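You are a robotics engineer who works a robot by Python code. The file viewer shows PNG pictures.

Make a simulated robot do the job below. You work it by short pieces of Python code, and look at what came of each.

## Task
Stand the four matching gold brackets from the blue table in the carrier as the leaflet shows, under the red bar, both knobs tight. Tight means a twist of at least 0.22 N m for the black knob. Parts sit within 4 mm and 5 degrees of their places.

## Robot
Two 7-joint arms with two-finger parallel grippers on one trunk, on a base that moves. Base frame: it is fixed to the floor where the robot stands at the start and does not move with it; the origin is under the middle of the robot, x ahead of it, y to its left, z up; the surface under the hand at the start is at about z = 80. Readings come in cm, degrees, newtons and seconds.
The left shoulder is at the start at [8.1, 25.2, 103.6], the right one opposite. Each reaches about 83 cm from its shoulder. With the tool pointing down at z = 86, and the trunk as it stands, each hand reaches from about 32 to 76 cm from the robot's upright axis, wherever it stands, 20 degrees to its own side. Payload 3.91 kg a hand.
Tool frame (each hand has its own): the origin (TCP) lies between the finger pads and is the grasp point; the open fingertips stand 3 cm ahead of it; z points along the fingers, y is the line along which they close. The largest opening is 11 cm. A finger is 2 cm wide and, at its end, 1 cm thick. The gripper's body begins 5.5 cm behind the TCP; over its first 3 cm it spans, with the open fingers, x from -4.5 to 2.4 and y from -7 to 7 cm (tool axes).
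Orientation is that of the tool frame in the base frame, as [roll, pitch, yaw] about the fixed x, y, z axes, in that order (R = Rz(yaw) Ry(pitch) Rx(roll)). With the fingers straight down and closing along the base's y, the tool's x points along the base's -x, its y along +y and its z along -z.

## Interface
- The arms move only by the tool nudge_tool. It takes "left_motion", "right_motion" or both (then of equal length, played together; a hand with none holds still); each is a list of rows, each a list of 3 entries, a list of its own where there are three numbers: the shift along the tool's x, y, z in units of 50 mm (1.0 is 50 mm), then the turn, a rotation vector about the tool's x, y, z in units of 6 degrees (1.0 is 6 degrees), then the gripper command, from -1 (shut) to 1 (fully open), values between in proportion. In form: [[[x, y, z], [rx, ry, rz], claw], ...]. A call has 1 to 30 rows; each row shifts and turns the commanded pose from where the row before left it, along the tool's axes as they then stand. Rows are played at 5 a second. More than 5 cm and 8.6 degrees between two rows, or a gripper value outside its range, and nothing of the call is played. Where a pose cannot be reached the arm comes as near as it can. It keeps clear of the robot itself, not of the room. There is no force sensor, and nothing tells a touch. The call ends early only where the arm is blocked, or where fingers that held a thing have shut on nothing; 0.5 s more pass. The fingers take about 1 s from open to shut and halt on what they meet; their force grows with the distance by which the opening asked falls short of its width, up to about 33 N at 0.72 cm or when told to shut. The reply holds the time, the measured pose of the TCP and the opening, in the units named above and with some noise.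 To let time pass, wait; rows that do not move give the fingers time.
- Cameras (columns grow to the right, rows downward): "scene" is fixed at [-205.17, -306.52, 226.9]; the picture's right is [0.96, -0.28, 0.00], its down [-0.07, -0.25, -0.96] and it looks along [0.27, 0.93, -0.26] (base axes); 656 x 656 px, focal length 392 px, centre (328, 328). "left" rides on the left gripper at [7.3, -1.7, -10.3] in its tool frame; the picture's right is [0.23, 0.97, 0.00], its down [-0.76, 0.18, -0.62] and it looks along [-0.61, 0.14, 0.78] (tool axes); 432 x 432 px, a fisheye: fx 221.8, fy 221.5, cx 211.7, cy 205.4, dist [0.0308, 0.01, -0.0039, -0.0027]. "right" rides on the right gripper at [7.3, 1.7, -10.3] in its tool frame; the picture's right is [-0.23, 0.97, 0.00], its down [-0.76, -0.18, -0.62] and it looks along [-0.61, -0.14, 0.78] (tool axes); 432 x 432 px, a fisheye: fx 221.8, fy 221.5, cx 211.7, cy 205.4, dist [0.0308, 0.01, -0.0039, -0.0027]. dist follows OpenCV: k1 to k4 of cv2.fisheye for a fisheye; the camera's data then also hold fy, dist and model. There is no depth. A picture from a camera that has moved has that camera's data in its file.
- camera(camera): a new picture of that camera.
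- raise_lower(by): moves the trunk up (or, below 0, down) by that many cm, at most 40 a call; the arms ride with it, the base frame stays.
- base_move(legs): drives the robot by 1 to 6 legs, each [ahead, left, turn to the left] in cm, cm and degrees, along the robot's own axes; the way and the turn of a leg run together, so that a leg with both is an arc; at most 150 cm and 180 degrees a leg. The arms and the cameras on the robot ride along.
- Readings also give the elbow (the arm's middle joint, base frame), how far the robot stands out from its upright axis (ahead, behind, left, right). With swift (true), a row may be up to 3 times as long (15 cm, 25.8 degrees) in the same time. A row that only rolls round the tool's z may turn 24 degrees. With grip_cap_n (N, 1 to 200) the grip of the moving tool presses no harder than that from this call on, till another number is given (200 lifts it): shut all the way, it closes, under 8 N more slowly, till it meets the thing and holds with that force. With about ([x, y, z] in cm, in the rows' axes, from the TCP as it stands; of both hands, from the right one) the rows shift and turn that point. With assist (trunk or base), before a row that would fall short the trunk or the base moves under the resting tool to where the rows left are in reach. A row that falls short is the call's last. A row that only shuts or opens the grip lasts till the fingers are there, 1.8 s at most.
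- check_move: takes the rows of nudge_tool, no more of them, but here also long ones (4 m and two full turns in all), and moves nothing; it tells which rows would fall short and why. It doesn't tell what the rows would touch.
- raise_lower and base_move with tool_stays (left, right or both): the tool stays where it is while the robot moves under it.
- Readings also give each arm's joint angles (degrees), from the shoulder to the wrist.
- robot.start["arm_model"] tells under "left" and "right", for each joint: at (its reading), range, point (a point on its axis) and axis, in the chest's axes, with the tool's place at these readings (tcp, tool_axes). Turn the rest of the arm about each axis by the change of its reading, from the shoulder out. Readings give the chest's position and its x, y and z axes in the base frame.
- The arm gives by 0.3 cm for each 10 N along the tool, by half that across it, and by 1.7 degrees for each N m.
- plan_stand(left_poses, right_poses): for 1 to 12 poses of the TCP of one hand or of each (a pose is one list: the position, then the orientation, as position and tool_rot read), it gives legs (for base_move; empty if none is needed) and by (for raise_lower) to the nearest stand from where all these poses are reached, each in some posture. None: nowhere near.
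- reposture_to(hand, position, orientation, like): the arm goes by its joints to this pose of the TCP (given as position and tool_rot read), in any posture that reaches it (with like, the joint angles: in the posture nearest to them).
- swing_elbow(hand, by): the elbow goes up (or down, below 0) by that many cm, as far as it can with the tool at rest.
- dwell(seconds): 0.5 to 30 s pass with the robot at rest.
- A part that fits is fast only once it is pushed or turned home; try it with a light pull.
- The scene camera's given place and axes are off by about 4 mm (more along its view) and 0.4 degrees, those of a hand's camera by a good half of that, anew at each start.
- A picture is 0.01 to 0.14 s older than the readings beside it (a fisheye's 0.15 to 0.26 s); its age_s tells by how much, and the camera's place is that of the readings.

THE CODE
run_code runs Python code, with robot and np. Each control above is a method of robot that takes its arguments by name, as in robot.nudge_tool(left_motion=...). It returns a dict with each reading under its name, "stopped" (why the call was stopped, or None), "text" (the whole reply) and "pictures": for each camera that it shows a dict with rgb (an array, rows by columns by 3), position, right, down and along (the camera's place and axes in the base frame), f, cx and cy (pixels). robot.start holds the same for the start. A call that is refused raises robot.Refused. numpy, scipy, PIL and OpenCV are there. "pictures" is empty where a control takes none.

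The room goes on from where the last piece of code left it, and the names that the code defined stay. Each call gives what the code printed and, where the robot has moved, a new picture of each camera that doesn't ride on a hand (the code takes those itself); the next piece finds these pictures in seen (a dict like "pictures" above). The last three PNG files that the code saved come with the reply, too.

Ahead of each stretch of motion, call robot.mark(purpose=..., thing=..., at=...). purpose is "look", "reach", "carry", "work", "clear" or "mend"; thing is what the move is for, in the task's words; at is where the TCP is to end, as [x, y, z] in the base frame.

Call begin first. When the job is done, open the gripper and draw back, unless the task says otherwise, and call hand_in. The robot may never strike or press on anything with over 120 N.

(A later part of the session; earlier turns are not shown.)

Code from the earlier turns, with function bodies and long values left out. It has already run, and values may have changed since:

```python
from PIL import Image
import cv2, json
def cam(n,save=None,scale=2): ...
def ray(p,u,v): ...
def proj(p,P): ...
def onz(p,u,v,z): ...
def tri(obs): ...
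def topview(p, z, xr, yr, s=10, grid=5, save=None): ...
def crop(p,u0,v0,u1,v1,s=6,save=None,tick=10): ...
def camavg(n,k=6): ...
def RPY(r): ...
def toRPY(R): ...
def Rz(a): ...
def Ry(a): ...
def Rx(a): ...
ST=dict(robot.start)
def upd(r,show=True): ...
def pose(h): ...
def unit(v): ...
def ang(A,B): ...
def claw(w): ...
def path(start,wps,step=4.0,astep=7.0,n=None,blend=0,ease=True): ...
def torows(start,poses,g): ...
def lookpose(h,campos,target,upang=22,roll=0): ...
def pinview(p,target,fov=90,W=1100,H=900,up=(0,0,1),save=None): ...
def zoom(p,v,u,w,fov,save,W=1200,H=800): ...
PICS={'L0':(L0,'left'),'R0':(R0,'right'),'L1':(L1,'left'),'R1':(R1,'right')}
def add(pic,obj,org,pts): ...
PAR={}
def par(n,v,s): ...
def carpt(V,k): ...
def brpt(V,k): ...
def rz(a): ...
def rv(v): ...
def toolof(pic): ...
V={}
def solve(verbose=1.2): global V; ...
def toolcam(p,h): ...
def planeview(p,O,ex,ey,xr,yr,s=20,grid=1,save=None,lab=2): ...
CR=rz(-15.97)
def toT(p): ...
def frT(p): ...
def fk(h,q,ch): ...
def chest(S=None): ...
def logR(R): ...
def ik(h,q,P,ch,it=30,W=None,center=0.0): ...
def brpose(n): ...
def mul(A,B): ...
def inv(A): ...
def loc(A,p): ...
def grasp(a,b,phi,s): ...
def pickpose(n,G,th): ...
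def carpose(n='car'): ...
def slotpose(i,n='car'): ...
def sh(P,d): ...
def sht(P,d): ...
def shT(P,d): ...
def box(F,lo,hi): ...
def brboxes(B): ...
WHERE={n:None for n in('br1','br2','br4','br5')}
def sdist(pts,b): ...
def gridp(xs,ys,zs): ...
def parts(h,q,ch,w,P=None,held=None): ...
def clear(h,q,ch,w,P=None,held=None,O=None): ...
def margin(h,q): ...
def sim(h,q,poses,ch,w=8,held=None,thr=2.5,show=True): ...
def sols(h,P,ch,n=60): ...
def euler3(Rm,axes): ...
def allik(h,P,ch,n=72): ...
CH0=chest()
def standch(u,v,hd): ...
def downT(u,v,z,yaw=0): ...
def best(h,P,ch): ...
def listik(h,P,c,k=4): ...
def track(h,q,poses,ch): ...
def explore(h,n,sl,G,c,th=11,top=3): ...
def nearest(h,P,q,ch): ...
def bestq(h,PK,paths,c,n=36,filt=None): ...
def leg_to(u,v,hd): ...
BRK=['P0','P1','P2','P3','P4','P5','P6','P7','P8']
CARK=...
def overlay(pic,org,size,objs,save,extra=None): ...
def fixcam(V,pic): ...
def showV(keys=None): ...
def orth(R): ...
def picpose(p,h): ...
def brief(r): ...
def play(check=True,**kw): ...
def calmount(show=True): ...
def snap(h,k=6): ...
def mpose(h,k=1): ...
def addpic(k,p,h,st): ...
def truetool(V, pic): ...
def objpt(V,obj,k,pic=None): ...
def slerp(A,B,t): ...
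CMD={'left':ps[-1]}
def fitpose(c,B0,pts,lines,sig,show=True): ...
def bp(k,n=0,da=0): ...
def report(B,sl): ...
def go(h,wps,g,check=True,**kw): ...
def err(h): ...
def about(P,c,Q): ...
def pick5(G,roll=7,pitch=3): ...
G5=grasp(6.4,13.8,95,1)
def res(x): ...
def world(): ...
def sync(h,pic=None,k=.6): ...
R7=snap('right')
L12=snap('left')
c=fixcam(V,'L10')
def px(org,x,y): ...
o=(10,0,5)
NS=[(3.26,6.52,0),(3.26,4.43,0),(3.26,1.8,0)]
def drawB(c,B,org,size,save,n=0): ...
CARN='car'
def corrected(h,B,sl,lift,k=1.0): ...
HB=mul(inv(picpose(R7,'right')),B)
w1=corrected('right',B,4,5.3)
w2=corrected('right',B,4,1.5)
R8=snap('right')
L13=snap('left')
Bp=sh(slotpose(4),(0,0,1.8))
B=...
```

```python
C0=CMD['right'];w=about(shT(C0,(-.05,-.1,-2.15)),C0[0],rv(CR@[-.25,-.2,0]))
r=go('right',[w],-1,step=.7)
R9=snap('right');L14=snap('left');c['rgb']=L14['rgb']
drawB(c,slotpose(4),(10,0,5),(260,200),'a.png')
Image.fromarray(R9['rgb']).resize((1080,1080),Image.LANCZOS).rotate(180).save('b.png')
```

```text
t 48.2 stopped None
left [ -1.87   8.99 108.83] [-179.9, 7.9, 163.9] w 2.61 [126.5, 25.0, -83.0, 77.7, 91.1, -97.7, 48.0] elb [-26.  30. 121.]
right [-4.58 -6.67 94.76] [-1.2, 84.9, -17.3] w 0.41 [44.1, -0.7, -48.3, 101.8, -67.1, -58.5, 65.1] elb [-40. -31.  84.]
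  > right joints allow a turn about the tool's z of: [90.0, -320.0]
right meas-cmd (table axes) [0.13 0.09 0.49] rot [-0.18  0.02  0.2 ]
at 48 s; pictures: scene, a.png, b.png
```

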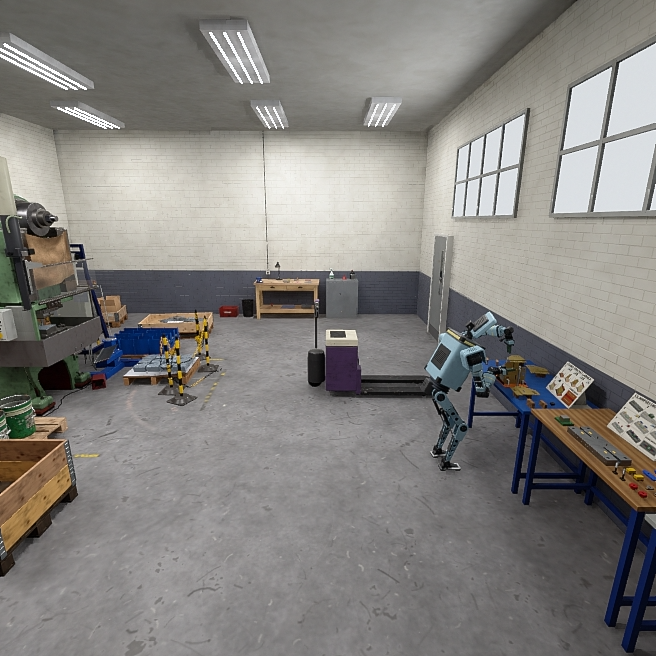

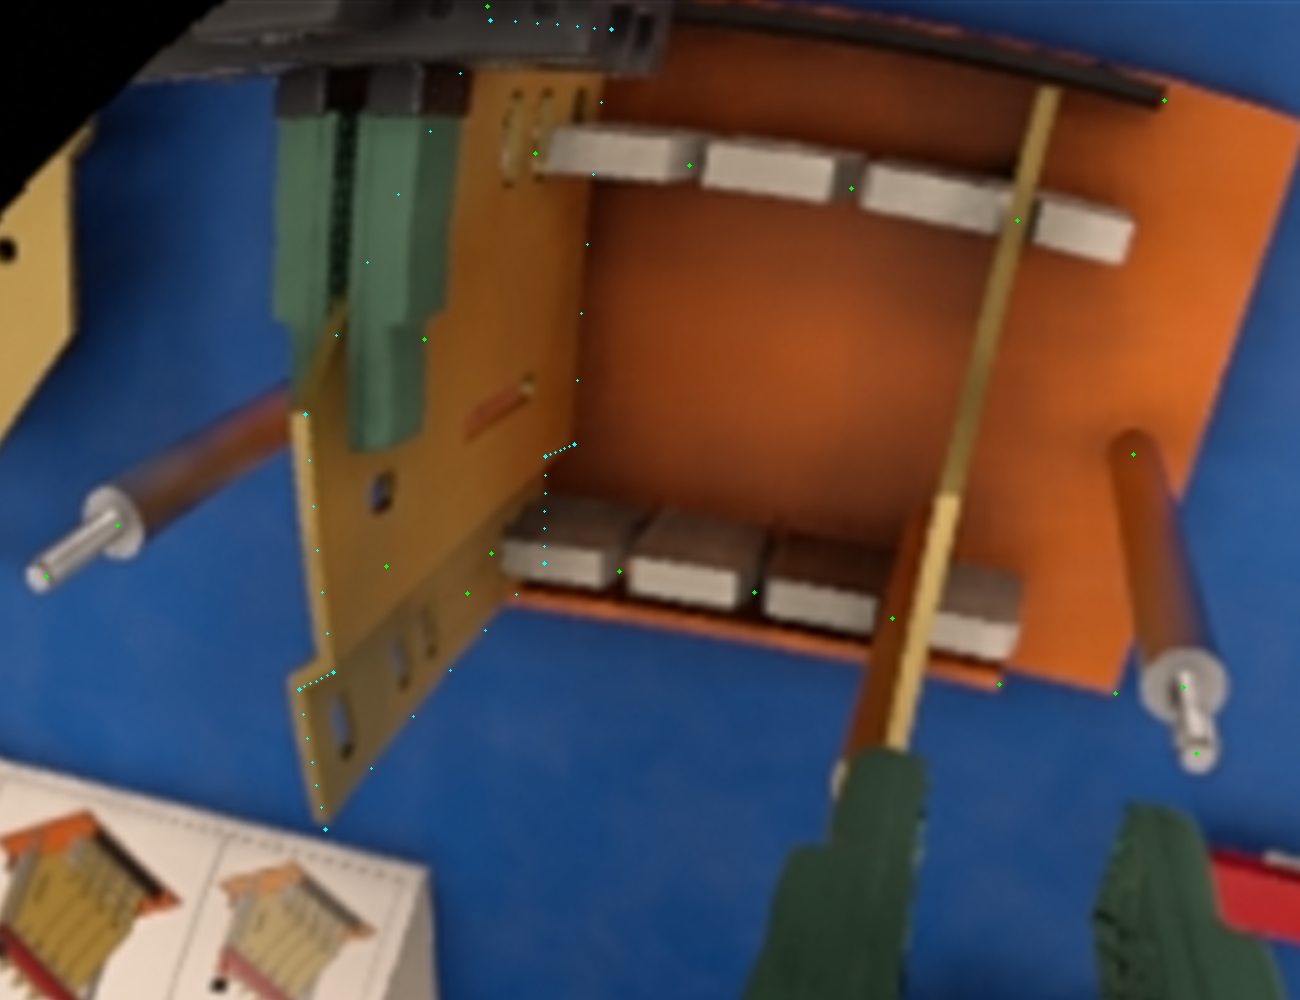

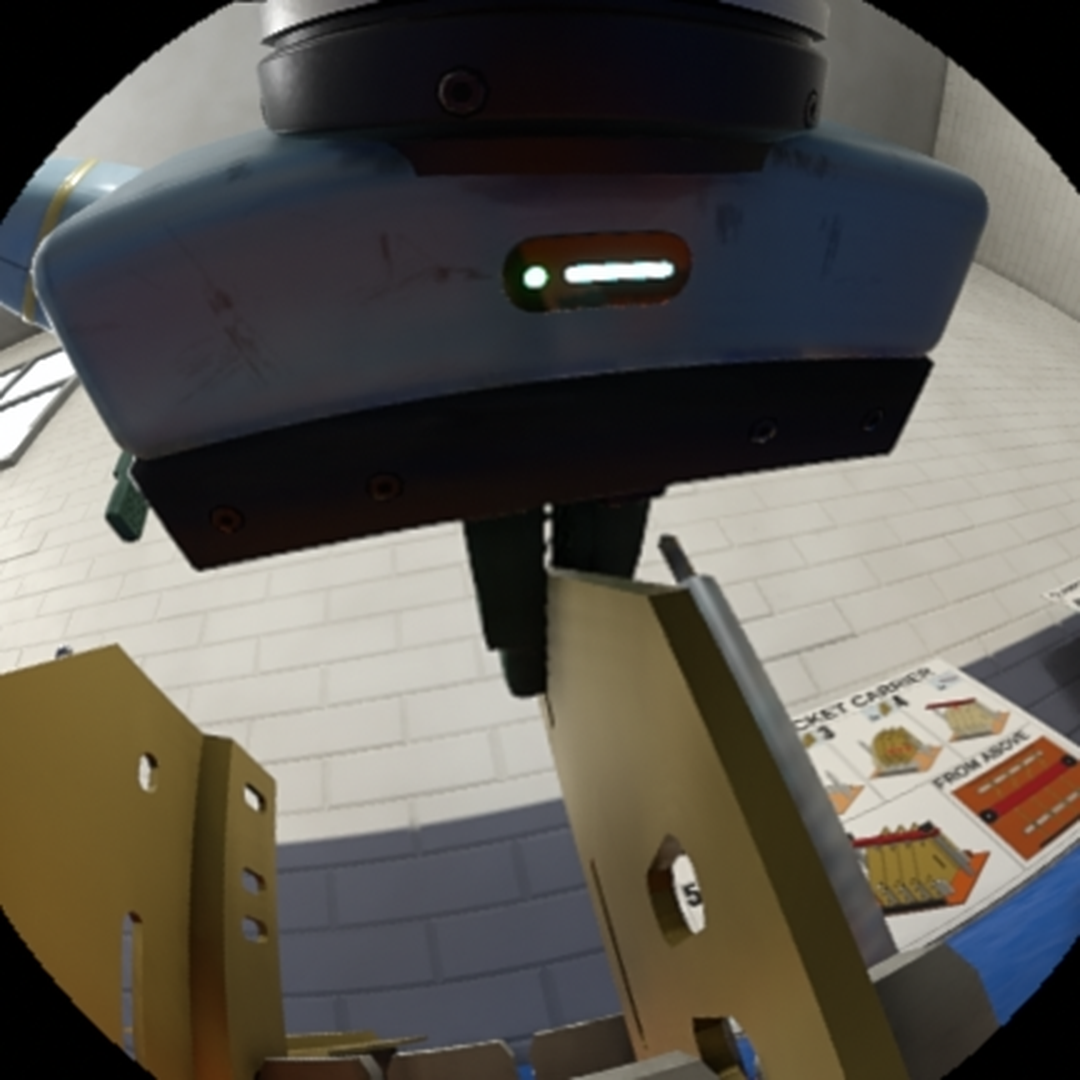

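```python
WHERE['br5']=4
def armscore(h,P,ch,O,ret=False):
    Q,E=allik(h,P,ch)
    if not len(Q): return -9
    W=P[0]-19*P[1][:,2]
    X=E[:,None]+np.linspace(0,.75,7)[None,:,None]*(W-E)[:,None]
    cl=np.min([(sdist(X,b)-np.array([5,5,4.5,4.5,5.5,6.3,6.3])).min(1) for bs in O.values() for b in bs],0)
    m=margin(h,Q);m[:,3]=np.minimum(m[:,3],(Q[:,3]-15))
    sc=np.minimum(m.min(1),cl*8)
    return (Q[sc.argmax()],sc.max()) if ret else sc.max()
O=world()
G2=grasp(9.7,15.3,22,1)
for phi,a in((-40,10.9),(-48,10.6)):
    G4=grasp(a,15.8,phi,-1);PK4=pickpose('br4',G4,10);d4=unit(PK4[1][:,2]*[1,1,0])
    for P in(PK4,sh(PK4,-6.5*d4)):
        print(phi,toT(P[0]),toT(P[0]-19*P[1][:,2]),{k:round(float(d),1) for k,d in clear('left',np.zeros(7),CH0,8,P,None,O).items() if d<4})
G4=grasp(10.7,15.8,-45,-1);PK4=pickpose('br4',G4,10);d4=unit(PK4[1][:,2]*[1,1,0]);PK2=pickpose('br2',G2,11)
TASK=[(h,P) for h in('left','right') for P in(PK4,sh(PK4,-6*d4+[0,0,6]),mul(slotpose(3),G4),sh(mul(slotpose(3),G4),(0,0,19)))]+[('left',PK2),('left',mul(slotpose(2),G2)),('left',downT(16.6,33.4,84,90)),('left',downT(0,0,103,90)),('right',downT(11.7,-50.8,83)),('right',downT(0,-12.6,103))]
print('L: b4 pre p4 p4h | R: b4 pre p4 p4h | b2 p2 bar pbar kR pR')
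for hd in(-20,-10,0,12):
  for u in(-52,-46,-40):
    for v in(-10,-2,6,14):
        c_=standch(u,v,hd);print((u,v,hd),np.array([armscore(h,P,c_,O) for h,P in TASK]).round(0).astype(int))
```

```text
-40 [ -4.34 -25.01  87.85] [-15.32  -9.86  91.15] {('finger', 'table'): 2.3, ('finger', 'supbr4'): 2.6, ('finger', 'br4'): 0.9, ('body', 'table'): 3.3, ('body', 'carrier'): 3.1, ('body', 'br4'): 1.6}
-40 [ -8.15 -19.75  87.85] [-19.13  -4.59  91.15] {('finger', 'table'): 2.3, ('finger', 'carrier'): 2.6, ('finger', 'br4'): 1.5, ('body', 'table'): 3.3, ('body', 'carrier'): 1.4, ('body', 'br5'): 1.3}
-48 [ -4.02 -25.    87.68] [-17.01 -11.52  90.98] {('finger', 'table'): 2.2, ('finger', 'supbr4'): 2.4, ('finger', 'br4'): 0.7, ('body', 'table'): 3.1, ('body', 'carrier'): 3.0, ('body', 'br4'): 0.8}
-48 [ -8.53 -20.32  87.68] [-21.52  -6.84  90.98] {('finger', 'table'): 2.2, ('finger', 'carrier'): 2.6, ('finger', 'br4'): 1.3, ('body', 'table'): 3.1, ('body', 'carrier'): 1.2, ('body', 'br5'): 3.1}
L: b4 pre p4 p4h | R: b4 pre p4 p4h | b2 p2 bar pbar kR pR
(-52, -10, -20) [23  9 19  3 13  6 -9 -9  9 10 41 26 -9  6]
(-52, -2, -20) [19 20 21  5 21 16 -9 -9 39 16 41 29 -9 19]
(-52, 6, -20) [15 23 18  2 30 23 -9 -9 43 27 42 31 -9 28]
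(-52, 14, -20) [10 20 10 -9 37 28 -9 -9 46 37 41 33 -9 33]
(-46, -10, -20) [21  3 25  9 15  9 -9 -9 36 -9 43 18 13 14]
(-46, -2, -20) [17 15 26 13 23 17 -9 -9 50  6 41 25 -9 26]
(-46, 6, -20) [14 20 27 13 30 21 -9 -9 52 17 42 31 -9 33]
(-46, 14, -20) [ 7 16 24  8 30 16  2 -9 43 31 40 32 -9 31]
(-40, -10, -20) [16 -9 29 13 16 11 -9 -9 50 -9 51  7 41 19]
(-40, -2, -20) [16 12 33 18 26 19 -9 -9 47 -9 42 15 36 31]
(-40, 6, -20) [10 16 33 20 22 11 10 -9 44  9 40 26  8 33]
(-40, 14, -20) [ 4  8 32 19 20  6 15 -9 33 24 39 33 -9 30]
(-52, -10, -10) [24 17 15 -9 16 10 -9 -9 -9 19 24 31 -9 22]
(-52, -2, -10) [20 28 14 -9 24 18 -9 -9 35 26 36 32 -9 33]
(-52, 6, -10) [13 23  6 -9 31 24 -9 -9 39 37 41 33 -9 32]
(-52, 14, -10) [ 2 12 -9 -9 33 19 -9 -9 42 30 40 23 -9 32]
(-46, -10, -10) [22 10 22  8 18 10 -9 -9 32  7 42 28 41 27]
(-46, -2, -10) [17 22 23  8 24 18  3 -9 39 15 40 31 28 32]
(-46, 6, -10) [11 18 21  5 24 14 11 -9 43 27 42 32 -9 32]
(-46, 14, -10) [ 3 10  9 -9 22  9 12 -9 46 28 40 25 -9 31]
(-40, -10, -10) [22  5 28 13 18 11  1 -9 40 -9 43 16 42 30]
(-40, -2, -10) [16 18 30 16 22 15 15  3 43  6 41 24 43 33]
(-40, 6, -10) [10 13 30 15 15  5 21  5 46 18 42 32 38 29]
(-40, 14, -10) [ 1  7 18 10 13 -9 19  4 37 26 40 26 -9 28]
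(-52, -10, 0) [26 25  7 -9 19 11 -9 -9 -9 29 -9 31 33 32]
(-52, -2, 0) [18 28 -9 -9 26 19 -9 -9 24 36  1 32 15 32]
(-52, 6, 0) [ 7 16 -9 -9 27 16  7 -9 36 31 14 22 -9 30]
(-52, 14, 0) [-9  2 -9 -9 25 11  9 -9 40 17 11  6 -9 28]
(-46, -10, 0) [22 17 19  2 18 13  8 -9 20 17 36 31 41 31]
(-46, -2, 0) [17 25 17 -9 23 16 17 -9 37 25 41 32 43 30]
(-46, 6, 0) [ 7 15  7 -9 17  7 18  2 40 31 41 26 28 29]
(-46, 14, 0) [-9  2 -9 -9 15  2 17  2 42 18 40 11 -9 27]
(-40, -10, 0) [22 10 25 10 19 12 17  7 36  5 42 25 42 32]
(-40, -2, 0) [15 22 26 11 16  9 26 11 38 14 41 32 44 25]
(-40, 6, 0) [ 7 13 17  7  9 -9 26 10 42 26 42 27 42 20]
(-40, 14, 0) [-9  0 -9 -9  7 -9 22  8 44 16 41 13 29 18]
(-52, -10, 12) [22 31 -9 -9 19 14 10 -9 -9 41 -9 29 43 31]
(-52, -2, 12) [ 9 19 -9 -9 23 14 16 -9 -9 29 -9 18 40 29]
(-52, 6, 12) [-9  5 -9 -9 18  7 17  0 21 16 -9  3 15 26]
(-52, 14, 12) [-9 -9 -9 -9 16  3 15 -9 36  2 -9 -9 -9 31]
(-46, -10, 12) [22 25  9 -9 20 13 23  7 -9 28 -9 32 43 31]
(-46, -2, 12) [12 19 -9 -9 15  8 24  9 29 32 13 23 42 25]
(-46, 6, 12) [-9  6 -9 -9  9 -9 22  8 36 18 20 10 44 21]
(-46, 14, 12) [-9 -9 -9 -9  8 -9 19  5 39  4 17 -9 14 21]
(-40, -10, 12) [20 17 20  3 18 12 31 17 27 16 40 31 44 22]
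(-40, -2, 12) [13 19 12  0  9  3 31 16 35 24 41 27 44 13]
(-40, 6, 12) [-9  6 -9 -9  3 -9 28 13 38 18 40 13 45  9]
(-40, 14, 12) [-9 -9 -9 -9  2 -9 24  9 42  5 35 -9 41  9]
at 48 s; pictures: none, as the robot has not moved
```

```python
d2=unit(PK2[1][:,2]*[1,1,0])
def seq(c_,show=True):
    for n in('br2','br4'): WHERE[n]=None
    q=ST['left_joint angles'];P=fk('left',q,c_)[:2]
    pre2=sh(PK2,-6.5*d2+[0,0,.3]);hi2=sh(pre2,(0,0,9));PP2=mul(slotpose(2),G2)
    q=sim('left',q,path(P,[hi2,pre2,PK2],blend=.6),c_,w=8.4)
    WHERE['br2']='hand'
    q=sim('left',q,path(PK2,[(PK2[0]+[0,0,9],slerp(PK2[1],PP2[1],.12)),shT(PP2,(5,15,22.5)),sh(PP2,(0,0,23)),PP2],blend=1.2),c_,w=.4,held=G2)
    WHERE['br2']=2
    pre4=sh(PK4,-6*d4+[0,0,.3]);hi4=sh(pre4,(0,0,9));PP4=mul(slotpose(3),G4)
    up=sh(PP2,(0,0,12))
    q=sim('left',q,path(PP2,[up]),c_,w=2.6)
    q=sim('left',q,path(up,[(frT([-8,-18,109]),slerp(up[1],hi4[1],.9)),hi4,pre4,PK4],blend=.6),c_,w=7.6)
    WHERE['br4']='hand'
    carry=path(PK4,[(PK4[0]+[0,0,9],slerp(PK4[1],PP4[1],.1)),(frT([-5,-16,115]),slerp(PK4[1],PP4[1],.6)),shT(PP4,(-4,0,20)),sh(PP4,(0,0,8)),PP4],blend=1.2)
    q=sim('left',q,carry,c_,w=.4,held=G4)
    o=bestq('left',PK4,[carry,path(PK4,[pre4,hi4])],c_,n=48);print(o)
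    for n in('br2','br4'): WHERE[n]=None
for st in[(-45,-1,-7),(-43,0,-5)]:
    print(st);seq(standch(*st))
```

```text
(-45, -1, -7)
 q [ 114.   75. -133.   73.   66.   37.  -62.] err 0.000 marg 14.0 J3 jstep 14 elbowT [-21.  53. 112.] {('finger', 'bar'): 1.3, ('finger', 'supbr2'): 2.3, ('finger', 'br2'): 0.8, ('body', 'supbr1'): 0.1}
 q [ 127.   28. -102.  126.   72.  -84.  107.] err 0.000 marg 14.0 J3 jstep 44 elbowT [ -4.  32. 120.] {('held', 'table'): 0.7, ('held', 'carrier'): -0.1, ('held', 'supbr2'): 2.0}
 q [139.  29. -92. 122.  90. -91. 100.] err 0.000 marg 18.0 J4 jstep 6 elbowT [ -6.  33. 126.] {('finger', 'br1'): 1.6, ('finger', 'br2'): 1.1}
 q [ 76.   4. -94. 100. -28. -56. 172.] err 0.000 marg 0.0 J7 jstep 11 elbowT [-11.  19.  92.] {('finger', 'table'): 2.4, ('finger', 'br4'): 0.8, ('body', 'carrier'): 2.1, ('body', 'br4'): 1.1, ('body', 'br5'): 2.5, ('fore', 'carrier'): 2.1, ('fore', 'posts'): 1.8, ('fore', 'br1'): -2.7, ('fore', 'br2'): -2.4, ('fore', 'br5'): -0.6}
 q [ 117.   -7. -147.   23.  164. -115.  172.] err 0.829 marg 0.0 J1 jstep 102 elbowT [ -4.  14. 112.] {('finger', 'br2'): 2.4, ('body', 'br2'): 0.9, ('body', 'br5'): 0.9, ('cam', 'br2'): 2.3, ('fore', 'br1'): -1.8, ('fore', 'br2'): -1.3, ('fore', 'br5'): 0.3, ('upper', 'br1'): 0.0, ('upper', 'br2'): 2.0, ('held', 'table'): 0.7, ('held', 'carrier'): -0.1, ('held', 'posts'): -0.2, ('held', 'supbr4'): 1.9, ('held', 'br5'): 1.6}
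(np.float64(0.0), np.float64(264.0107657192683), array([ 101.53,   -4.29, -119.57,  100.22,  -19.51,  -68.54, -157.84]), array([ 114.01,   14.1 ,  -94.63,   72.37,  130.88, -103.03, -111.78]))
(-43, 0, -5)
 q [ 124.   72. -146.   78.   75.   39.  -69.] err 0.000 marg 0.0 J3 jstep 28 elbowT [-20.  55. 114.] {('finger', 'bar'): 1.3, ('finger', 'supbr2'): 2.3, ('finger', 'br2'): 0.8, ('body', 'supbr1'): 0.1}
 q [-49. 147.  75. 128.  76. -84. 115.] err 0.456 marg 0.0 J2 jstep 140 elbowT [ -5.  38. 121.] {('held', 'table'): 0.7, ('held', 'carrier'): -0.1, ('held', 'supbr2'): 2.0}
 q [-27. 147.  75. 124.  96. -78. 106.] err 0.278 marg 0.0 J2 jstep 8 elbowT [ -9.  38. 132.] {('finger', 'br1'): 1.6, ('finger', 'br2'): 1.1}
 q [-66. 147.  72. 130.   4. -39. 172.] err 0.756 marg 0.0 J1 jstep 34 elbowT [ -4.  38. 112.] {('finger', 'table'): 2.4, ('finger', 'br4'): 0.8, ('body', 'carrier'): 2.1, ('body', 'br4'): 1.1, ('body', 'br5'): 2.5, ('wrist', 'br2'): 2.0, ('wrist', 'br5'): -0.8}
 q [-36. 147.  31. 101. 164. -64. 172.] err 1.088 marg 0.0 J1 jstep 42 elbowT [ -7.  39. 125.] {('finger', 'br2'): 2.4, ('body', 'br2'): 0.9, ('body', 'br5'): 0.9, ('cam', 'br2'): 2.3, ('wrist', 'br1'): 2.2, ('wrist', 'br5'): 0.5, ('held', 'table'): 0.7, ('held', 'carrier'): -0.1, ('held', 'posts'): -0.2, ('held', 'supbr4'): 1.9, ('held', 'br5'): 1.6}
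(np.float64(0.0), np.float64(269.2909770546523), array([  98.76,   -7.69, -118.06,   98.88,  -19.63,  -68.86, -160.91]), array([ 112.65,   11.05,  -92.56,   73.7 ,  129.75, -102.51, -108.91]))
at 48 s; pictures: none, as the robot has not moved
```

```python
ch=chest();C0=CMD['right']
for phi,a in((-38,11.0),(-45,10.7)):
  G4=grasp(a,15.8,phi,-1);PK4=pickpose('br4',G4,10);d4=unit(PK4[1][:,2]*[1,1,0])
  pre4=sh(PK4,-5.8*d4+[0,0,.3]);hi4=sh(pre4,CR@[-2,0,9]);PP4=mul(slotpose(3),G4)
  out=shT(C0,(-6,0,4));print('PHI',phi)
  q=sim('right',ST['right_joint angles'],path(C0,[out]),ch,w=2.6)
  q=sim('right',q,path(out,[hi4]),ch,w=5)
  q=sim('right',q,path(hi4,[pre4,PK4],step=2),ch,w=7.6,thr=4)
  WHERE['br4']='hand'
  up=sh(PK4,(0,0,18));q1=sim('right',q,path(PK4,[up]),ch,w=.4,held=G4)
  for st in[(-42,-5,8),(-40,-4,5),(-44,-6,12)]:
    c_=standch(*st);P=fk('right',q1,c_)[:2];print(st,toT(P[0]))
    q=sim('right',q1,path(P,[(frT([3,-10,116]),slerp(PK4[1],PP4[1],.5)),shT(PP4,(-3,0,20)),sh(PP4,(0,0,8)),PP4],blend=1.2),c_,w=.4,held=G4,thr=4)
    print(armscore('right',PP4,c_,world(),True))
  WHERE['br4']=None
```

```text
PHI -38
 q [ 39.  -1. -52. 115. -68. -65.  56.] err 0.000 marg 22.0 J2 jstep 6 elbowT [-43. -31.  82.] {('finger', 'br5'): 1.0}
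 q [  52.   -7.  -43.  101.  -79. -114.  -33.] err 0.000 marg 1.0 J6 jstep 8 elbowT [-36. -27.  86.] {('finger', 'br5'): 2.2}
 q [  49.   -2.  -38.   88.  -70. -104.  -16.] err 0.000 marg 2.0 J6 jstep 3 elbowT [-37. -30.  85.] {('finger', 'table'): 2.6, ('finger', 'carrier'): 3.3, ('finger', 'supbr4'): 2.6, ('finger', 'br4'): 0.7, ('body', 'table'): 3.3, ('body', 'carrier'): 1.1, ('body', 'br4'): 1.8, ('body', 'br5'): 1.7, ('cam', 'br4'): 3.1, ('wrist', 'carrier'): 3.3, ('wrist', 'br5'): 0.8, ('fore', 'table'): 3.9}
 q [  64.   -5.  -35.  103.  -72. -112.  -44.] err 0.000 marg 3.0 J6 jstep 6 elbowT [-30. -28.  90.] {('wrist', 'br5'): 1.8, ('held', 'supbr4'): 2.2}
(-42, -5, 8) [ 14.25 -17.05 105.86]
 q [ 102.   15.  -75.   84.  114. -107.  -97.] err 0.805 marg 0.0 J2 jstep 108 elbowT [  0. -30. 107.] {('finger', 'br5'): 2.7, ('body', 'br1'): 2.9, ('body', 'br5'): 1.6, ('cam', 'br5'): 3.3, ('fore', 'table'): 3.7, ('fore', 'carrier'): 2.9, ('fore', 'posts'): -2.4, ('fore', 'supbr4'): 2.4, ('fore', 'br5'): -0.7, ('upper', 'carrier'): 3.4, ('upper', 'supbr4'): 2.9, ('upper', 'br5'): 1.2, ('held', 'table'): 0.7, ('held', 'carrier'): -0.1, ('held', 'br5'): -0.1}
(array([ 130.43,   12.56, -115.87,   83.79,  -36.34,   84.08,   64.39]), np.float64(30.915575625471888))
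(-40, -4, 5) [ 15.54 -18.98 105.86]
 q [ 101.   13.  -74.   86.  113. -108.  -95.] err 0.815 marg 0.0 J2 jstep 108 elbowT [  1. -31. 106.] {('finger', 'br5'): 2.7, ('body', 'br1'): 2.9, ('body', 'br5'): 1.6, ('cam', 'br5'): 3.3, ('fore', 'table'): 3.1, ('fore', 'carrier'): 2.1, ('fore', 'posts'): -4.0, ('fore', 'supbr4'): 2.0, ('fore', 'br5'): -0.0, ('upper', 'table'): 3.6, ('upper', 'carrier'): 2.6, ('upper', 'supbr4'): 2.5, ('upper', 'br5'): 1.0, ('held', 'table'): 0.7, ('held', 'carrier'): -0.1, ('held', 'br5'): 0.0}
(array([ 129.59,   11.38, -113.57,   86.44,  -37.98,   83.78,   66.25]), np.float64(31.21676589687155))
(-44, -6, 12) [ 12.95 -14.1  105.86]
 q [ 103.   19.  -75.   83.  114. -107.  -98.] err 0.833 marg 0.0 J2 jstep 109 elbowT [  0. -30. 108.] {('finger', 'br5'): 2.7, ('body', 'br1'): 2.9, ('body', 'br5'): 1.6, ('cam', 'br5'): 3.3, ('fore', 'table'): 3.7, ('fore', 'carrier'): 3.5, ('fore', 'posts'): -0.3, ('fore', 'supbr4'): 3.3, ('fore', 'br5'): -1.2, ('upper', 'carrier'): 4.0, ('upper', 'supbr4'): 3.8, ('upper', 'br5'): 1.0, ('held', 'table'): 0.7, ('held', 'carrier'): -0.1, ('held', 'br5'): 0.1}
(array([ 129.23,   16.39, -114.93,   82.48,  -37.82,   85.46,   65.11]), np.float64(29.542684847849046))
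PHI -45
 q [ 39.  -1. -52. 115. -68. -65.  56.] err 0.000 marg 22.0 J2 jstep 6 elbowT [-43. -31.  82.] {('finger', 'br5'): 1.0}
 q [  50.   -3.  -46.  107.  -74. -111.  -34.] err 0.000 marg 4.0 J6 jstep 8 elbowT [-37. -29.  85.] {('finger', 'br5'): 2.3}
 q [  48.    2.  -41.   93.  -66. -100.  -17.] err 0.000 marg 5.0 J6 jstep 3 elbowT [-37. -33.  84.] {('finger', 'table'): 2.4, ('finger', 'carrier'): 3.3, ('finger', 'supbr4'): 2.5, ('finger', 'br4'): 0.4, ('body', 'table'): 3.2, ('body', 'carrier'): 1.6, ('body', 'br4'): 1.1, ('body', 'br5'): 2.6, ('cam', 'br4'): 2.6, ('wrist', 'br5'): 2.7}
 q [  63.   -1.  -37.  107.  -66. -109.  -44.] err 0.000 marg 6.0 J6 jstep 6 elbowT [-30. -30.  89.] {('held', 'supbr4'): 2.2}
(-42, -5, 8) [ 14.56 -17.03 105.72]
 q [ 101.   14.  -76.   80.  119. -109.  -98.] err 0.784 marg 0.0 J2 jstep 102 elbowT [  0. -30. 107.] {('finger', 'br5'): 2.7, ('body', 'br1'): 2.6, ('body', 'br5'): 0.9, ('cam', 'br5'): 2.9, ('fore', 'table'): 3.2, ('fore', 'carrier'): 2.9, ('fore', 'posts'): -2.2, ('fore', 'supbr4'): 0.7, ('fore', 'br5'): 0.2, ('upper', 'table'): 3.7, ('upper', 'carrier'): 3.4, ('upper', 'supbr4'): 1.2, ('upper', 'br5'): 1.2, ('held', 'table'): 0.7, ('held', 'carrier'): -0.1, ('held', 'br5'): 0.1}
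(array([ 128.25,   11.49, -116.46,   79.69,  -31.21,   88.4 ,   61.71]), np.float64(26.59765960032803))
(-40, -4, 5) [ 15.85 -18.97 105.72]
 q [ 100.   12.  -74.   82.  118. -110.  -96.] err 0.792 marg 0.0 J2 jstep 102 elbowT [  1. -30. 106.] {('finger', 'br5'): 2.7, ('body', 'br1'): 2.6, ('body', 'br5'): 0.9, ('cam', 'br5'): 2.9, ('fore', 'table'): 3.2, ('fore', 'carrier'): 2.1, ('fore', 'posts'): -3.5, ('fore', 'supbr4'): 0.3, ('fore', 'br5'): 0.5, ('upper', 'table'): 3.7, ('upper', 'carrier'): 2.6, ('upper', 'supbr4'): 0.8, ('upper', 'br5'): 1.0, ('held', 'table'): 0.7, ('held', 'carrier'): -0.1, ('held', 'br5'): 0.2}
(array([ 130.36,    8.94, -118.57,   82.46,  -29.03,   86.11,   60.6 ]), np.float64(28.42887924465083))
(-44, -6, 12) [ 13.26 -14.06 105.72]
 q [ 102.   18.  -76.   78.  120. -109. -100.] err 0.813 marg 0.0 J2 jstep 104 elbowT [ -0. -30. 107.] {('finger', 'br5'): 2.7, ('body', 'br1'): 2.6, ('body', 'br5'): 0.9, ('cam', 'br5'): 2.9, ('fore', 'table'): 3.2, ('fore', 'carrier'): 3.5, ('fore', 'posts'): -0.2, ('fore', 'supbr4'): 1.5, ('fore', 'br5'): -0.2, ('upper', 'table'): 3.7, ('upper', 'supbr4'): 2.0, ('upper', 'br5'): 1.1, ('held', 'table'): 0.7, ('held', 'carrier'): -0.1, ('held', 'br5'): 0.2}
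(array([ 129.89,   13.86, -120.13,   78.3 ,  -28.76,   88.  ,   59.61]), np.float64(26.867445906592323))
at 48 s; pictures: none, as the robot has not moved
```

```python
G4=grasp(10.8,15.8,-43,-1);PK4=pickpose('br4',G4,10);d4=unit(PK4[1][:,2]*[1,1,0])
pre4=sh(PK4,-5.8*d4+[0,0,.3]);hi4=sh(pre4,CR@[-1,0,9]);PP4=mul(slotpose(3),G4)
O=world()
for h in('left','right'):
  Q,E=allik(h,PK4,ch,36)
  for q,e in zip(Q,E):
    if margin(h,q).min()<6: continue
    m1=track(h,q,path(PK4,[pre4,hi4]),ch)
    cl=min(d for k,d in clear(h,q,ch,8,PK4,None,O).items() if k[0] in('fore','upper'))
    cl2=min(d for k,d in clear(h,track(h,q,path(PK4,[pre4]),ch)[2],ch,8,pre4,None,O).items() if k[0] in('fore','upper'))
    m2=track(h,q,path(PK4,[sh(PK4,(0,0,9)),(frT([-10,-24,112]),slerp(PK4[1],PP4[1],.3))]),ch)
    res_=[]
    for st in([(-45,-1,-7),(-42,0,-12)] if h=='left' else [(-42,-5,8)]):
        c_=standch(*st);P=fk(h,m2[2],c_)[:2]
        m3=track(h,m2[2],path(P,[shT(PP4,(-2,-12,22)),shT(PP4,(-3,0,20)),sh(PP4,(0,0,8)),PP4],blend=1.2),c_);res_+=[round(float(m3[0])),m3[2].round(0)]
    print(h,q.round(0),toT(e).round(0),'cl %.1f %.1f m %.0f %.0f'%(cl,cl2,m1[0],m2[0]),*res_)
```

```text
left [ 50. -13. -39.  79.  35. -29.  62.] [-40.   8.  86.] cl 4.7 6.3 m 12 0 -1 [ 105.  -23.  -52.   78.   29. -115.  172.] -1 [ 103.  -22.  -54.   85.   27. -115.  172.]
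left [ 54.  -8. -47.  79.  31. -25.  74.] [-38.  10.  86.] cl 4.6 6.1 m 17 0 -1 [ 105.  -23.  -52.   78.   29. -115.  172.] -1 [ 103.  -22.  -54.   85.   27. -115.  172.]
left [ 59.  -4. -54.  79.  25. -22.  88.] [-36.  12.  87.] cl 4.2 6.0 m 21 0 -1 [ 105.  -23.  -52.   78.   29. -115.  172.] -1 [ 103.  -22.  -54.   85.   27. -115.  172.]
left [ 64.  -1. -62.  79.  17. -19. 106.] [-34.  14.  89.] cl 3.8 6.0 m 25 0 -1 [ 105.  -23.  -52.   78.   29. -115.  172.] -1 [ 103.  -22.  -54.   85.   27. -115.  172.]
left [ 69.   1. -70.  79.   5. -18. 126.] [-32.  16.  91.] cl 3.5 6.2 m 27 0 -1 [ 105.  -23.  -52.   78.   29. -115.  172.] -1 [ 103.  -22.  -54.   85.   27. -115.  172.]
left [ 75.   3. -78.  79.  -8. -18. 147.] [-30.  17.  93.] cl 3.2 6.5 m 25 6 -1 [ 105.  -23.  -52.   78.   29. -115.  172.] -1 [ 103.  -22.  -54.   85.   27. -115.  172.]
left [  94.    3. -103.   79.  -32.  -26. -162.] [-25.  17. 101.] cl 2.9 6.5 m 3 4 -1 [ 150.  -21. -123.   36.  164. -115. -136.] 0 [ 116.   23.  -97.   87.  132.  -94. -105.]
left [  99.    1. -111.   79.  -35.  -30. -150.] [-24.  16. 104.] cl 3.0 6.7 m 14 8 -1 [ 150.  -21. -123.   36.  164. -115. -136.] 0 [ 116.   23.  -97.   87.  132.  -94. -105.]
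left [ 105.   -1. -119.   79.  -37.  -33. -140.] [-23.  15. 107.] cl 3.1 7.0 m 24 11 -1 [ 150.  -21. -123.   36.  164. -115. -136.] 4 [ 125.   21. -109.   87.  140.  -88. -111.]
left [ 110.   -5. -126.   79.  -37.  -37. -131.] [-23.  14. 109.] cl 3.4 7.3 m 19 8 -1 [ 150.  -21. -123.   36.  164. -115. -136.] 0 [ 131.   19. -118.   87.  147.  -84. -116.]
left [ 115.   -8. -134.   79.  -36.  -41. -122.] [-23.  12. 112.] cl 3.7 7.3 m 12 0 -1 [ 150.  -21. -123.   36.  164. -115. -136.] 0 [ 131.   19. -118.   87.  147.  -84. -116.]
left [ 119.  -13. -141.   79.  -34.  -45. -114.] [-23.   9. 114.] cl 4.0 7.4 m 5 0 -1 [ 150.  -21. -123.   36.  164. -115. -136.] 0 [ 131.   19. -118.   87.  147.  -84. -116.]
left [  50.  -13.  -39.   79. -145.   29. -118.] [-40.   8.  86.] cl 4.7 6.3 m 9 -1 -1 [  60.  -14.  -20.   84. -102.   72. -172.] -1 [  59.  -11.  -19.   87. -101.   76. -172.]
left [  54.   -8.  -47.   79. -149.   25. -106.] [-38.  10.  86.] cl 4.6 6.1 m 8 -1 -1 [  58.   -4.  -45.   96. -164.   52.  -74.] -1 [  58.   -4.  -45.   96. -164.   52.  -74.]
left [  59.   -4.  -54.   79. -155.   22.  -92.] [-36.  12.  87.] cl 4.2 6.0 m 6 -1 -1 [  72.    6.  -61.   96. -164.   48.  -52.] -1 [  68.    2.  -57.   96. -164.   49.  -58.]
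left [ 87.   4. -94.  79. 153.  23.   4.] [-27.  18.  98.] cl 2.9 6.5 m 0 -1 0 [ 136.    5. -133.   74.  -19.   87.   48.] 0 [ 147.    4. -147.   87.   -5.   76.   41.]
left [  94.    3. -103.   79.  148.   26.   18.] [-25.  17. 101.] cl 2.9 6.5 m 0 -1 0 [ 136.    5. -133.   74.  -19.   87.   48.] 0 [ 147.    4. -147.   87.   -5.   76.   41.]
left [  99.    1. -111.   79.  145.   30.   30.] [-24.  16. 104.] cl 3.0 6.7 m 3 -1 0 [ 136.    5. -133.   74.  -19.   87.   48.] 0 [ 147.    4. -147.   87.   -5.   76.   41.]
left [ 105.   -1. -119.   79.  143.   33.   40.] [-23.  15. 107.] cl 3.1 7.0 m 6 -1 0 [ 136.    5. -133.   74.  -19.   87.   48.] 0 [ 147.    4. -147.   87.   -5.   76.   41.]
left [ 110.   -5. -126.   79.  143.   37.   49.] [-23.  14. 109.] cl 3.4 7.3 m 8 -1 0 [ 136.    5. -133.   74.  -19.   87.   48.] 0 [ 147.    4. -147.   87.   -5.   76.   41.]
left [ 115.   -8. -134.   79.  144.   41.   58.] [-23.  12. 112.] cl 3.7 7.3 m 9 -1 0 [ 136.    5. -133.   74.  -19.   87.   48.] 0 [ 147.    4. -147.   87.   -5.   76.   41.]
left [ 119.  -13. -141.   79.  146.   45.   66.] [-23.   9. 114.] cl 4.0 7.4 m 5 -1 0 [ 136.    5. -133.   74.  -19.   87.   48.] 0 [ 147.    4. -147.   87.   -5.   76.   41.]
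right [  52.    6.  -46.   92.  -61. -107.  -14.] [-35. -34.  85.] cl 4.1 5.4 m 0 -1 -1 [  64.  -23.  -13.  130.  -48. -115. -108.]
right [  48.    1.  -39.   92.  -68. -100.  -17.] [-37. -32.  84.] cl 4.0 5.6 m 5 -1 -1 [  64.  -23.  -13.  130.  -48. -115. -108.]
right [ 44.  -5. -32.  92. -75. -93. -19.] [-40. -29.  84.] cl 4.1 5.9 m 11 -1 -1 [  64.  -23.  -13.  130.  -48. -115. -108.]
right [ 40. -11. -25.  92. -82. -86. -21.] [-42. -26.  84.] cl 4.3 6.3 m 4 -1 -1 [  64.  -23.  -13.  130.  -48. -115. -108.]
right [ 48.   1. -39.  92. 112. 100. 163.] [-37. -32.  84.] cl 4.0 5.6 m 5 -1 -1 [ 64. -23. -13. 130. 132. 115.  72.]
right [ 44.  -5. -32.  92. 105.  93. 161.] [-40. -29.  84.] cl 4.1 5.9 m 11 -1 -1 [ 64. -23. -13. 130. 132. 115.  72.]
right [ 40. -11. -25.  92.  98.  86. 159.] [-42. -26.  84.] cl 4.3 6.3 m 4 -1 -1 [ 64. -23. -13. 130. 132. 115.  72.]
at 48 s; pictures: none, as the robot has not moved
```

```python
def graspF(a,b,phi,s): G=grasp(a,b,phi,s);return G[0]+[0,0,V['j'][0]],G[1]
B4=brpose('br4');GL=grasp(9.9,15.3,22,1);PP3=mul(slotpose(3),GL)
def hopose(tcp,yaw,tilt):
    R=rz(yaw)@B4[1];R=rv(-R[:,0]*tilt)@R;return frT(tcp)-R@GL[0],R
for s in(1,-1):
  G4=graspF(18.75,14.3,-75,s);PK4=pickpose('br4',G4,7);d4=unit(PK4[1][:,2]*[1,1,0])
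  pre4=sh(PK4,-5.8*d4+[0,0,.2]);hi4=sh(pre4,[0,0,7]);out=shT(C0,(-6,0,4));print('S',s,toT(PK4[0]))
  q=sim('right',ST['right_joint angles'],path(C0,[out]),ch,w=2.6)
  q=sim('right',q,path(out,[hi4]),ch,w=5,thr=4)
  q=sim('right',q,path(hi4,[pre4,PK4],step=2),ch,w=6,thr=4)
  WHERE['br4']='hand'
  for yaw,tilt in((65,25),(80,25)):
    HO=hopose([0,-5,113],yaw,tilt);HR=mul(HO,G4);HL=mul(HO,GL);print(' HO',yaw,HO[1][:,1]@CR)
    q2=sim('right',q,path(PK4,[sh(PK4,(0,0,5)),(frT([-8,-24,108]),slerp(PK4[1],HR[1],.45)),HR],blend=1),ch,w=.4,held=G4,thr=5)
    if s==1:
        ql=sim('left',ST['left_joint angles'],path(CMD['left'],[sht(HL,(0,0,-7)),HL]),ch,w=4.5,thr=5)
        ql=sim('left',ql,path(HL,[sh(PP3,(0,0,20.5)),PP3],blend=1),ch,w=.4,held=GL,thr=5)
  WHERE['br4']=None
```

```text
S 1 [-12.41 -25.77  86.33]
 q [ 39.  -1. -52. 115. -68. -65.  56.] err 0.000 marg 22.0 J2 jstep 6 elbowT [-43. -31.  82.] {('finger', 'br5'): 1.0}
 q [ 12.   2. -37. 136. -72. -67. 139.] err 0.000 marg 8.0 J4 jstep 7 elbowT [-57. -35.  81.] {('finger', 'br5'): 3.8}
 q [ 16.   7. -30. 121. -69. -60. 153.] err 0.000 marg 9.0 J4 jstep 4 elbowT [-55. -37.  81.] {('finger', 'table'): 1.8, ('finger', 'supbr4'): 0.5, ('finger', 'br4'): 1.0, ('body', 'table'): 1.4}
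 HO 65 [-0.79  0.44  0.42]
 q [ 59.   7. -13. 123.  38. -68. 109.] err 0.000 marg 2.0 J4 jstep 14 elbowT [-31. -36.  88.] {('finger', 'supbr4'): 2.5, ('body', 'table'): 3.4, ('held', 'supbr4'): 2.3}
 q [120.  33. -85.  98.  81. -31. -66.] err 0.000 marg 18.0 J6 jstep 12 elbowT [-28.  34. 117.] {}
 q [110.  15. -83.  86.  64. -86.  65.] err 0.000 marg 15.0 J6 jstep 14 elbowT [-24.  24. 111.] {('finger', 'br5'): 2.7, ('body', 'posts'): 4.6, ('body', 'br1'): 4.6, ('body', 'br5'): 3.2, ('held', 'table'): 0.7, ('held', 'carrier'): -0.1, ('held', 'br1'): 1.8, ('held', 'br5'): 3.5}
 HO 80 [-0.88  0.22  0.42]
 q [ 64.  15. -13. 111.  65. -64.  95.] err 0.000 marg 1.0 J4 jstep 14 elbowT [-29. -40.  91.] {('finger', 'supbr4'): 2.5, ('body', 'table'): 3.4, ('held', 'supbr4'): 2.3}
 q [125.  32. -90. 105.  51. -39. -27.] err 0.000 marg 18.0 J6 jstep 7 elbowT [-28.  33. 119.] {}
 q [109.  15. -82.  86.  63. -86.  65.] err 0.000 marg 15.0 J6 jstep 7 elbowT [-24.  24. 111.] {('finger', 'br5'): 2.7, ('body', 'posts'): 4.6, ('body', 'br1'): 4.6, ('body', 'br5'): 3.2, ('held', 'table'): 0.7, ('held', 'carrier'): -0.1, ('held', 'br1'): 1.8, ('held', 'br5'): 3.5}
S -1 [-12.41 -25.77  86.33]
 q [ 39.  -1. -52. 115. -68. -65.  56.] err 0.000 marg 22.0 J2 jstep 6 elbowT [-43. -31.  82.] {('finger', 'br5'): 1.0}
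 q [ 34.  22. -56. 136. -64. -95. -29.] err 0.000 marg 8.0 J4 jstep 7 elbowT [-45. -44.  83.] {('finger', 'br5'): 2.8}
 q [ 35.  27. -53. 121. -58. -86. -14.] err 0.000 marg 9.0 J4 jstep 4 elbowT [-44. -47.  84.] {('finger', 'table'): 1.8, ('finger', 'supbr4'): 0.5, ('finger', 'br4'): 1.0, ('body', 'table'): 1.4}
 HO 65 [-0.79  0.44  0.42]
 q [ 68.  29. -32. 123.  38. -52. -47.] err 0.000 marg 2.0 J4 jstep 13 elbowT [-28. -48.  94.] {('finger', 'supbr4'): 2.5, ('body', 'table'): 3.4, ('held', 'supbr4'): 2.3}
 HO 80 [-0.88  0.22  0.42]
 q [ 77.  38. -39. 111.  75. -37. -73.] err 0.000 marg 1.0 J4 jstep 14 elbowT [-27. -52.  99.] {('finger', 'supbr4'): 2.5, ('body', 'table'): 3.4, ('held', 'supbr4'): 2.3}
at 48 s; pictures: none, as the robot has not moved
```

```python
G4=graspF(18.75,14.45,-75,-1);PK4=pickpose('br4',G4,7);d4=unit(PK4[1][:,2]*[1,1,0])
pre4=sh(PK4,-5.6*d4+[0,0,.2]);hi4=sh(pre4,[0,0,6])
C0=CMD['right'];a=sh(C0,(0,0,.2));out=shT(C0,(-5.5,0,4.5))
p1=[a,a,a]+path(a,[out],step=2.5)
robot.mark(purpose='clear',thing='gold bracket in the rightmost slot',at=out[0].tolist())
r=play(right_motion=torows(C0,p1,[-1]+[claw(2.6)]*(len(p1)-1)));CMD['right']=p1[-1]
wps=[(frT([-13,-17,99]),slerp(out[1],hi4[1],.55)),hi4]
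sim('right',ST['right_joint angles'],path(out,wps,blend=2),ch,w=5,thr=4)
robot.mark(purpose='reach',thing='gold bracket (right of the carrier)',at=PK4[0].tolist())
r=go('right',wps,lambda n:[claw(w) for w in np.interp(np.arange(n),[2,n-3],[2.6,6.2])],blend=2)
R10=snap('right');addpic('R10',R10,'right','sA');L15=snap('left');c['rgb']=L15['rgb']
overlay('R10',(0,0,3),(432,330),['br4','car'],'a.png')
drawB(c,slotpose(4),(10,0,5),(260,200),'b.png')
```

```text
t 50.9 stopped None
left [ -1.84   9.01 108.79] [-179.9, 7.8, 164.0] w 2.61 [126.4, 25.0, -83.0, 77.7, 91.1, -97.7, 48.0] elb [-26.  30. 121.]
right [-10.08  -6.56  98.8 ] [-1.6, 84.8, -17.7] w 2.59 [40.1, -1.5, -51.5, 114.0, -66.7, -64.4, 55.1] elb [-42. -31.  83.]
  > right joints allow a turn about the tool's z of: [60.0, -270.0]
 q [ 35.  24. -58. 134. -63. -96. -26.] err 0.000 marg 9.0 J4 jstep 8 elbowT [-44. -45.  83.] {('finger', 'br4'): 3.9, ('finger', 'br5'): 3.3}
t 54.4 stopped None
left [ -1.84   9.02 108.8 ] [-179.9, 7.8, 164.0] w 2.61 [126.4, 25.0, -83.1, 77.7, 91.0, -97.7, 48.0] elb [-26.  30. 121.]
right [-17.68 -23.67  92.54] [-97.0, -0.4, -124.9] w 6.25 [34.9, 23.5, -58.0, 134.0, -63.0, -96.0, -26.4] elb [-44. -45.  83.]
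  > right joints allow a turn about the tool's z of: [210.0, -150.0]
right meas-cmd (table axes) [-0.02  0.18 -0.03] rot [-0.36 -0.03  0.24]
R10 (0, 0, 3) {'br4.P0': (661, 119), 'br4.P1': (700, 269), 'br4.P2': (770, 431), 'br4.P3': (816, 453), 'br4.P4': (850, 449), 'br4.P5': (903, 473), 'br4.hole': (775, 362), 'br4.slot': (732, 181), 'car.NR': (1023, 701), 'car.FL': (873, 889), 'car.FR': (834, 555), 'car.kR': (971, 806), 'car.oL': (847, 859), 'car.oR': (816, 629), 'car.f2': (882, 952), 'car.f3': (879, 894), 'car.f4': (874, 824), 'car.r1': (823, 852), 'car.r2': (816, 803), 'car.r3': (808, 747), 'car.r4': (798, 686), 'car.pRb': (895, 633), 'car.pRs': (582, 714), 'car.pRt': (533, 726), 'car.pLb': (913, 952)}
at 54 s; pictures: scene, a.png, b.png
```

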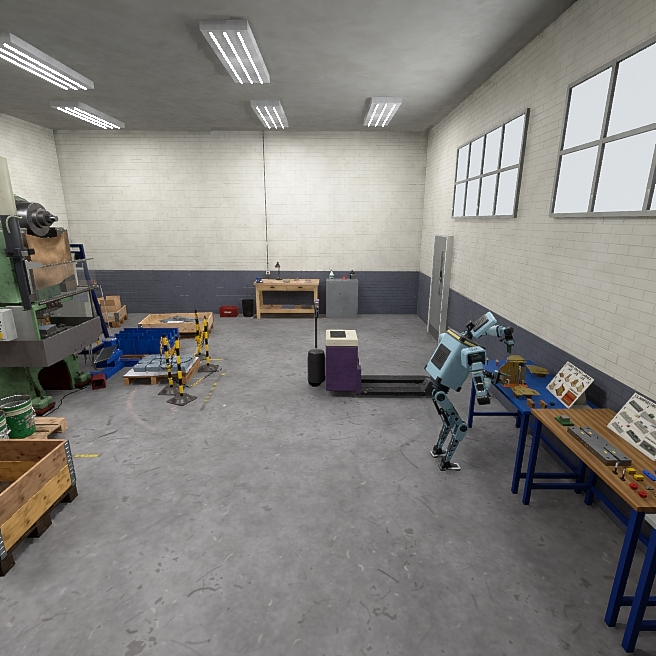

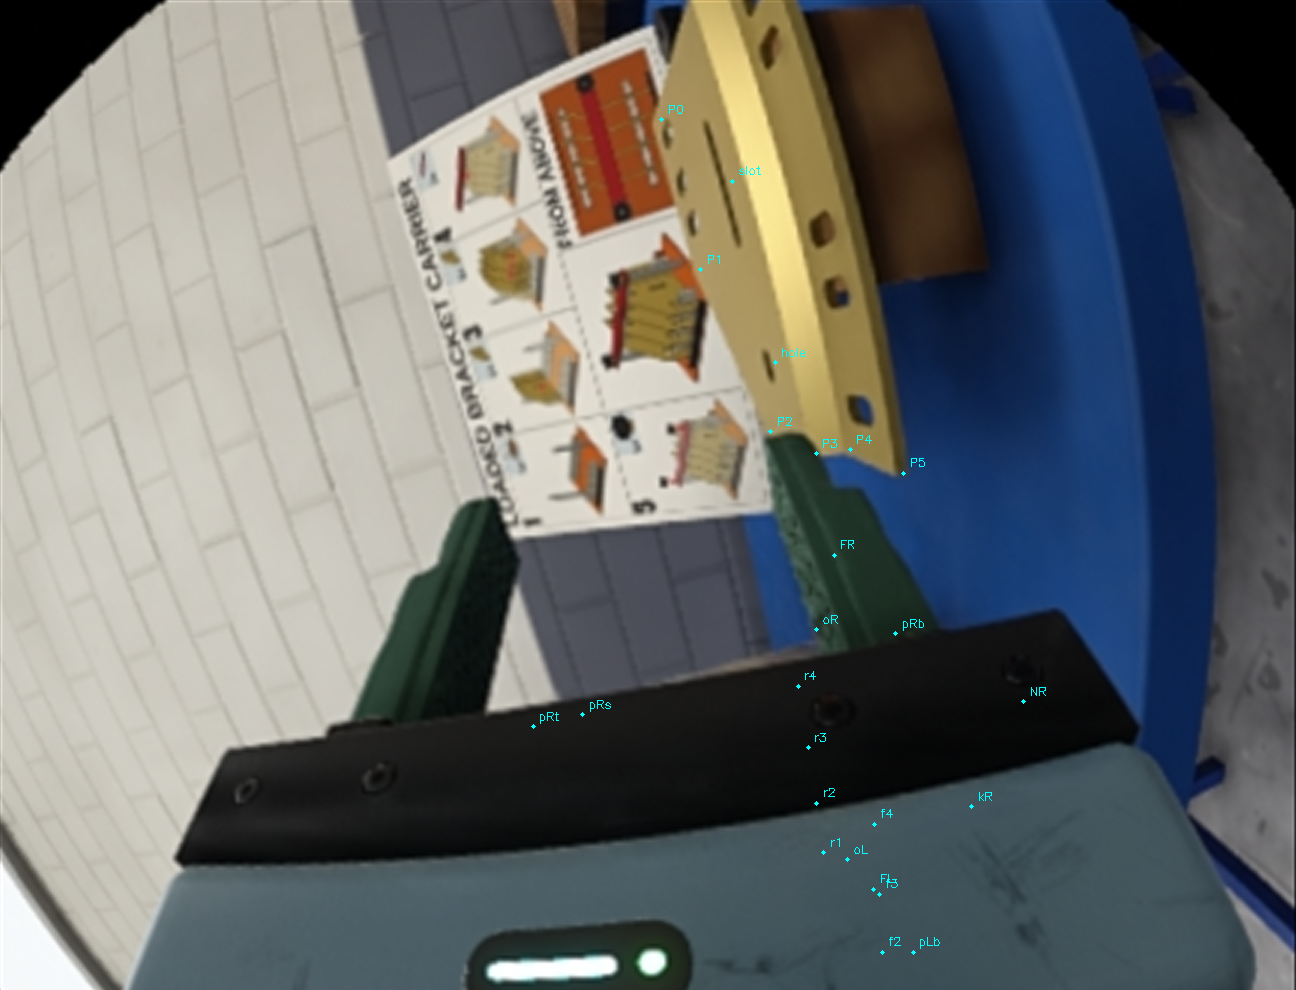

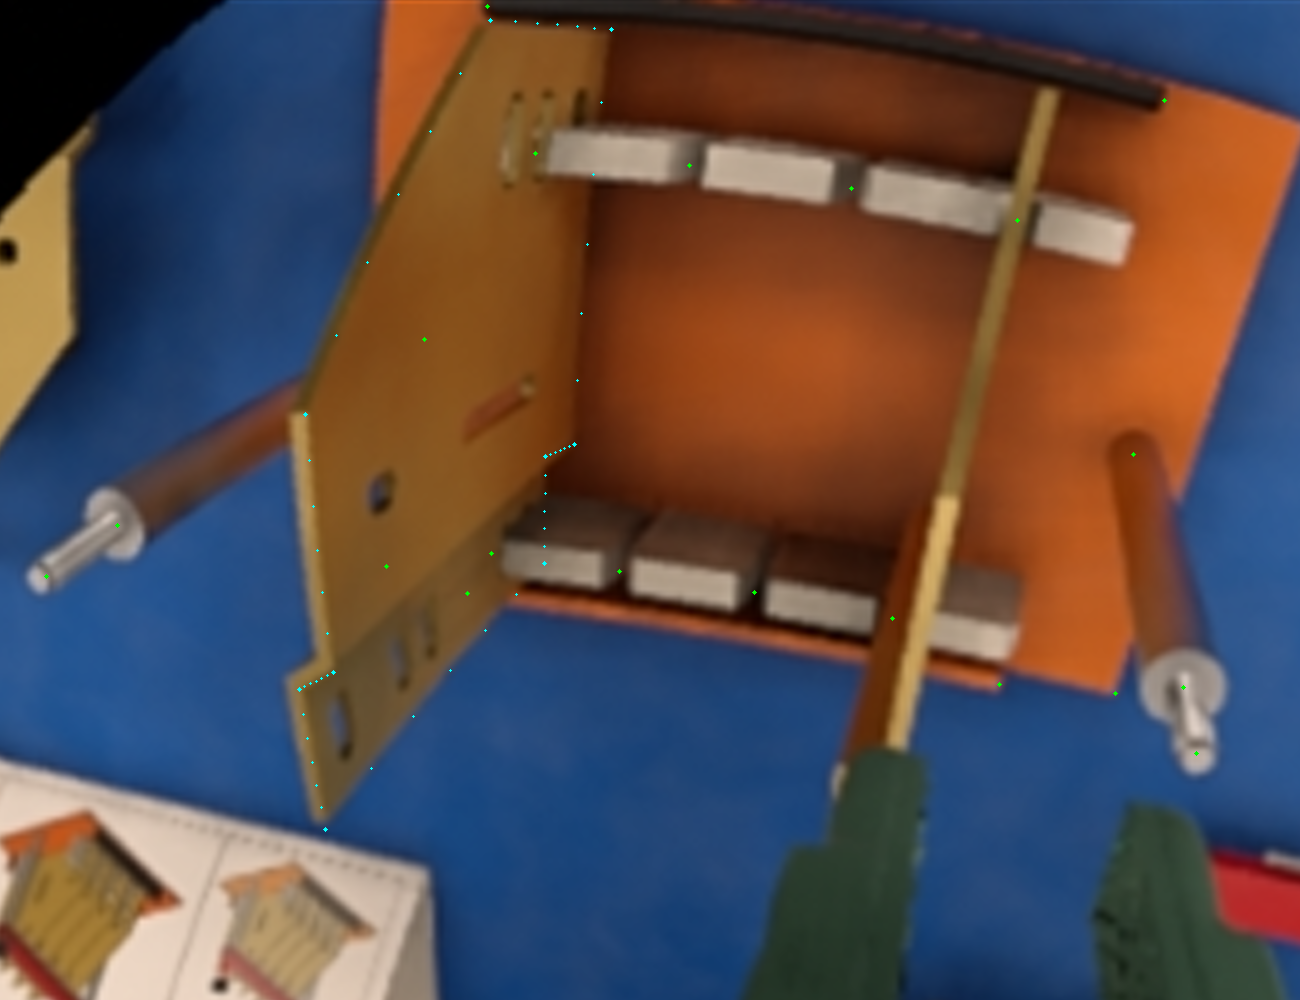

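```python
add('R10','br4',(0,0,3),dict(P0=(654,119),P1=(694,270),P2=(763,434),P4=(841,452),P5=(892,476),hole=(768,366),slot=(724,184)))
add('R10','tool',(0,0,3),{'+-':(496,498),'--':(520,559)})
for k in('L2','L6','L8','L9','L12','R6','R7','R1'):
    PICS.pop(k,None);PAR.pop('p'+k,None);V.pop('p'+k,None)
SD=solve();showV(['car','mright','br4','bz']);print(V['pR10'])
cR=fixcam(V,'R10');B4=brpose('br4')
print(loc(B4,onz(cR,988/3,270/3,80.1)),loc(B4,onz(cR,921/3,5/3,80.1)))
print((truetool(V,'R10')[0]-CMD['right'][0])@CR,(pose('right')[0]-CMD['right'][0])@CR)
```

```text
rms 0.29769201031619
('L4', 'tool', '+-', 134.25, 139.0) [-0.16  1.41]
('L4', 'tool', '--', 132.5, 167.0) [ 0.29 -2.22]
{'car': [59.14, -23.07, 80.77, -16.03], 'mright': [-0.0, 0.43, -0.45, -0.04, 0.14, 0.06], 'br4': [52.84, -64.49, 159.84], 'bz': [85.71]}
[ 0.17 -0.03 -0.01 -0.02  0.08  0.04]
[18.46 11.45  5.61] [18.32  2.97  5.61]
[-0.03  0.2  -0.22] [0.01 0.13 0.  ]
at 54 s; pictures: none, as the robot has not moved
```

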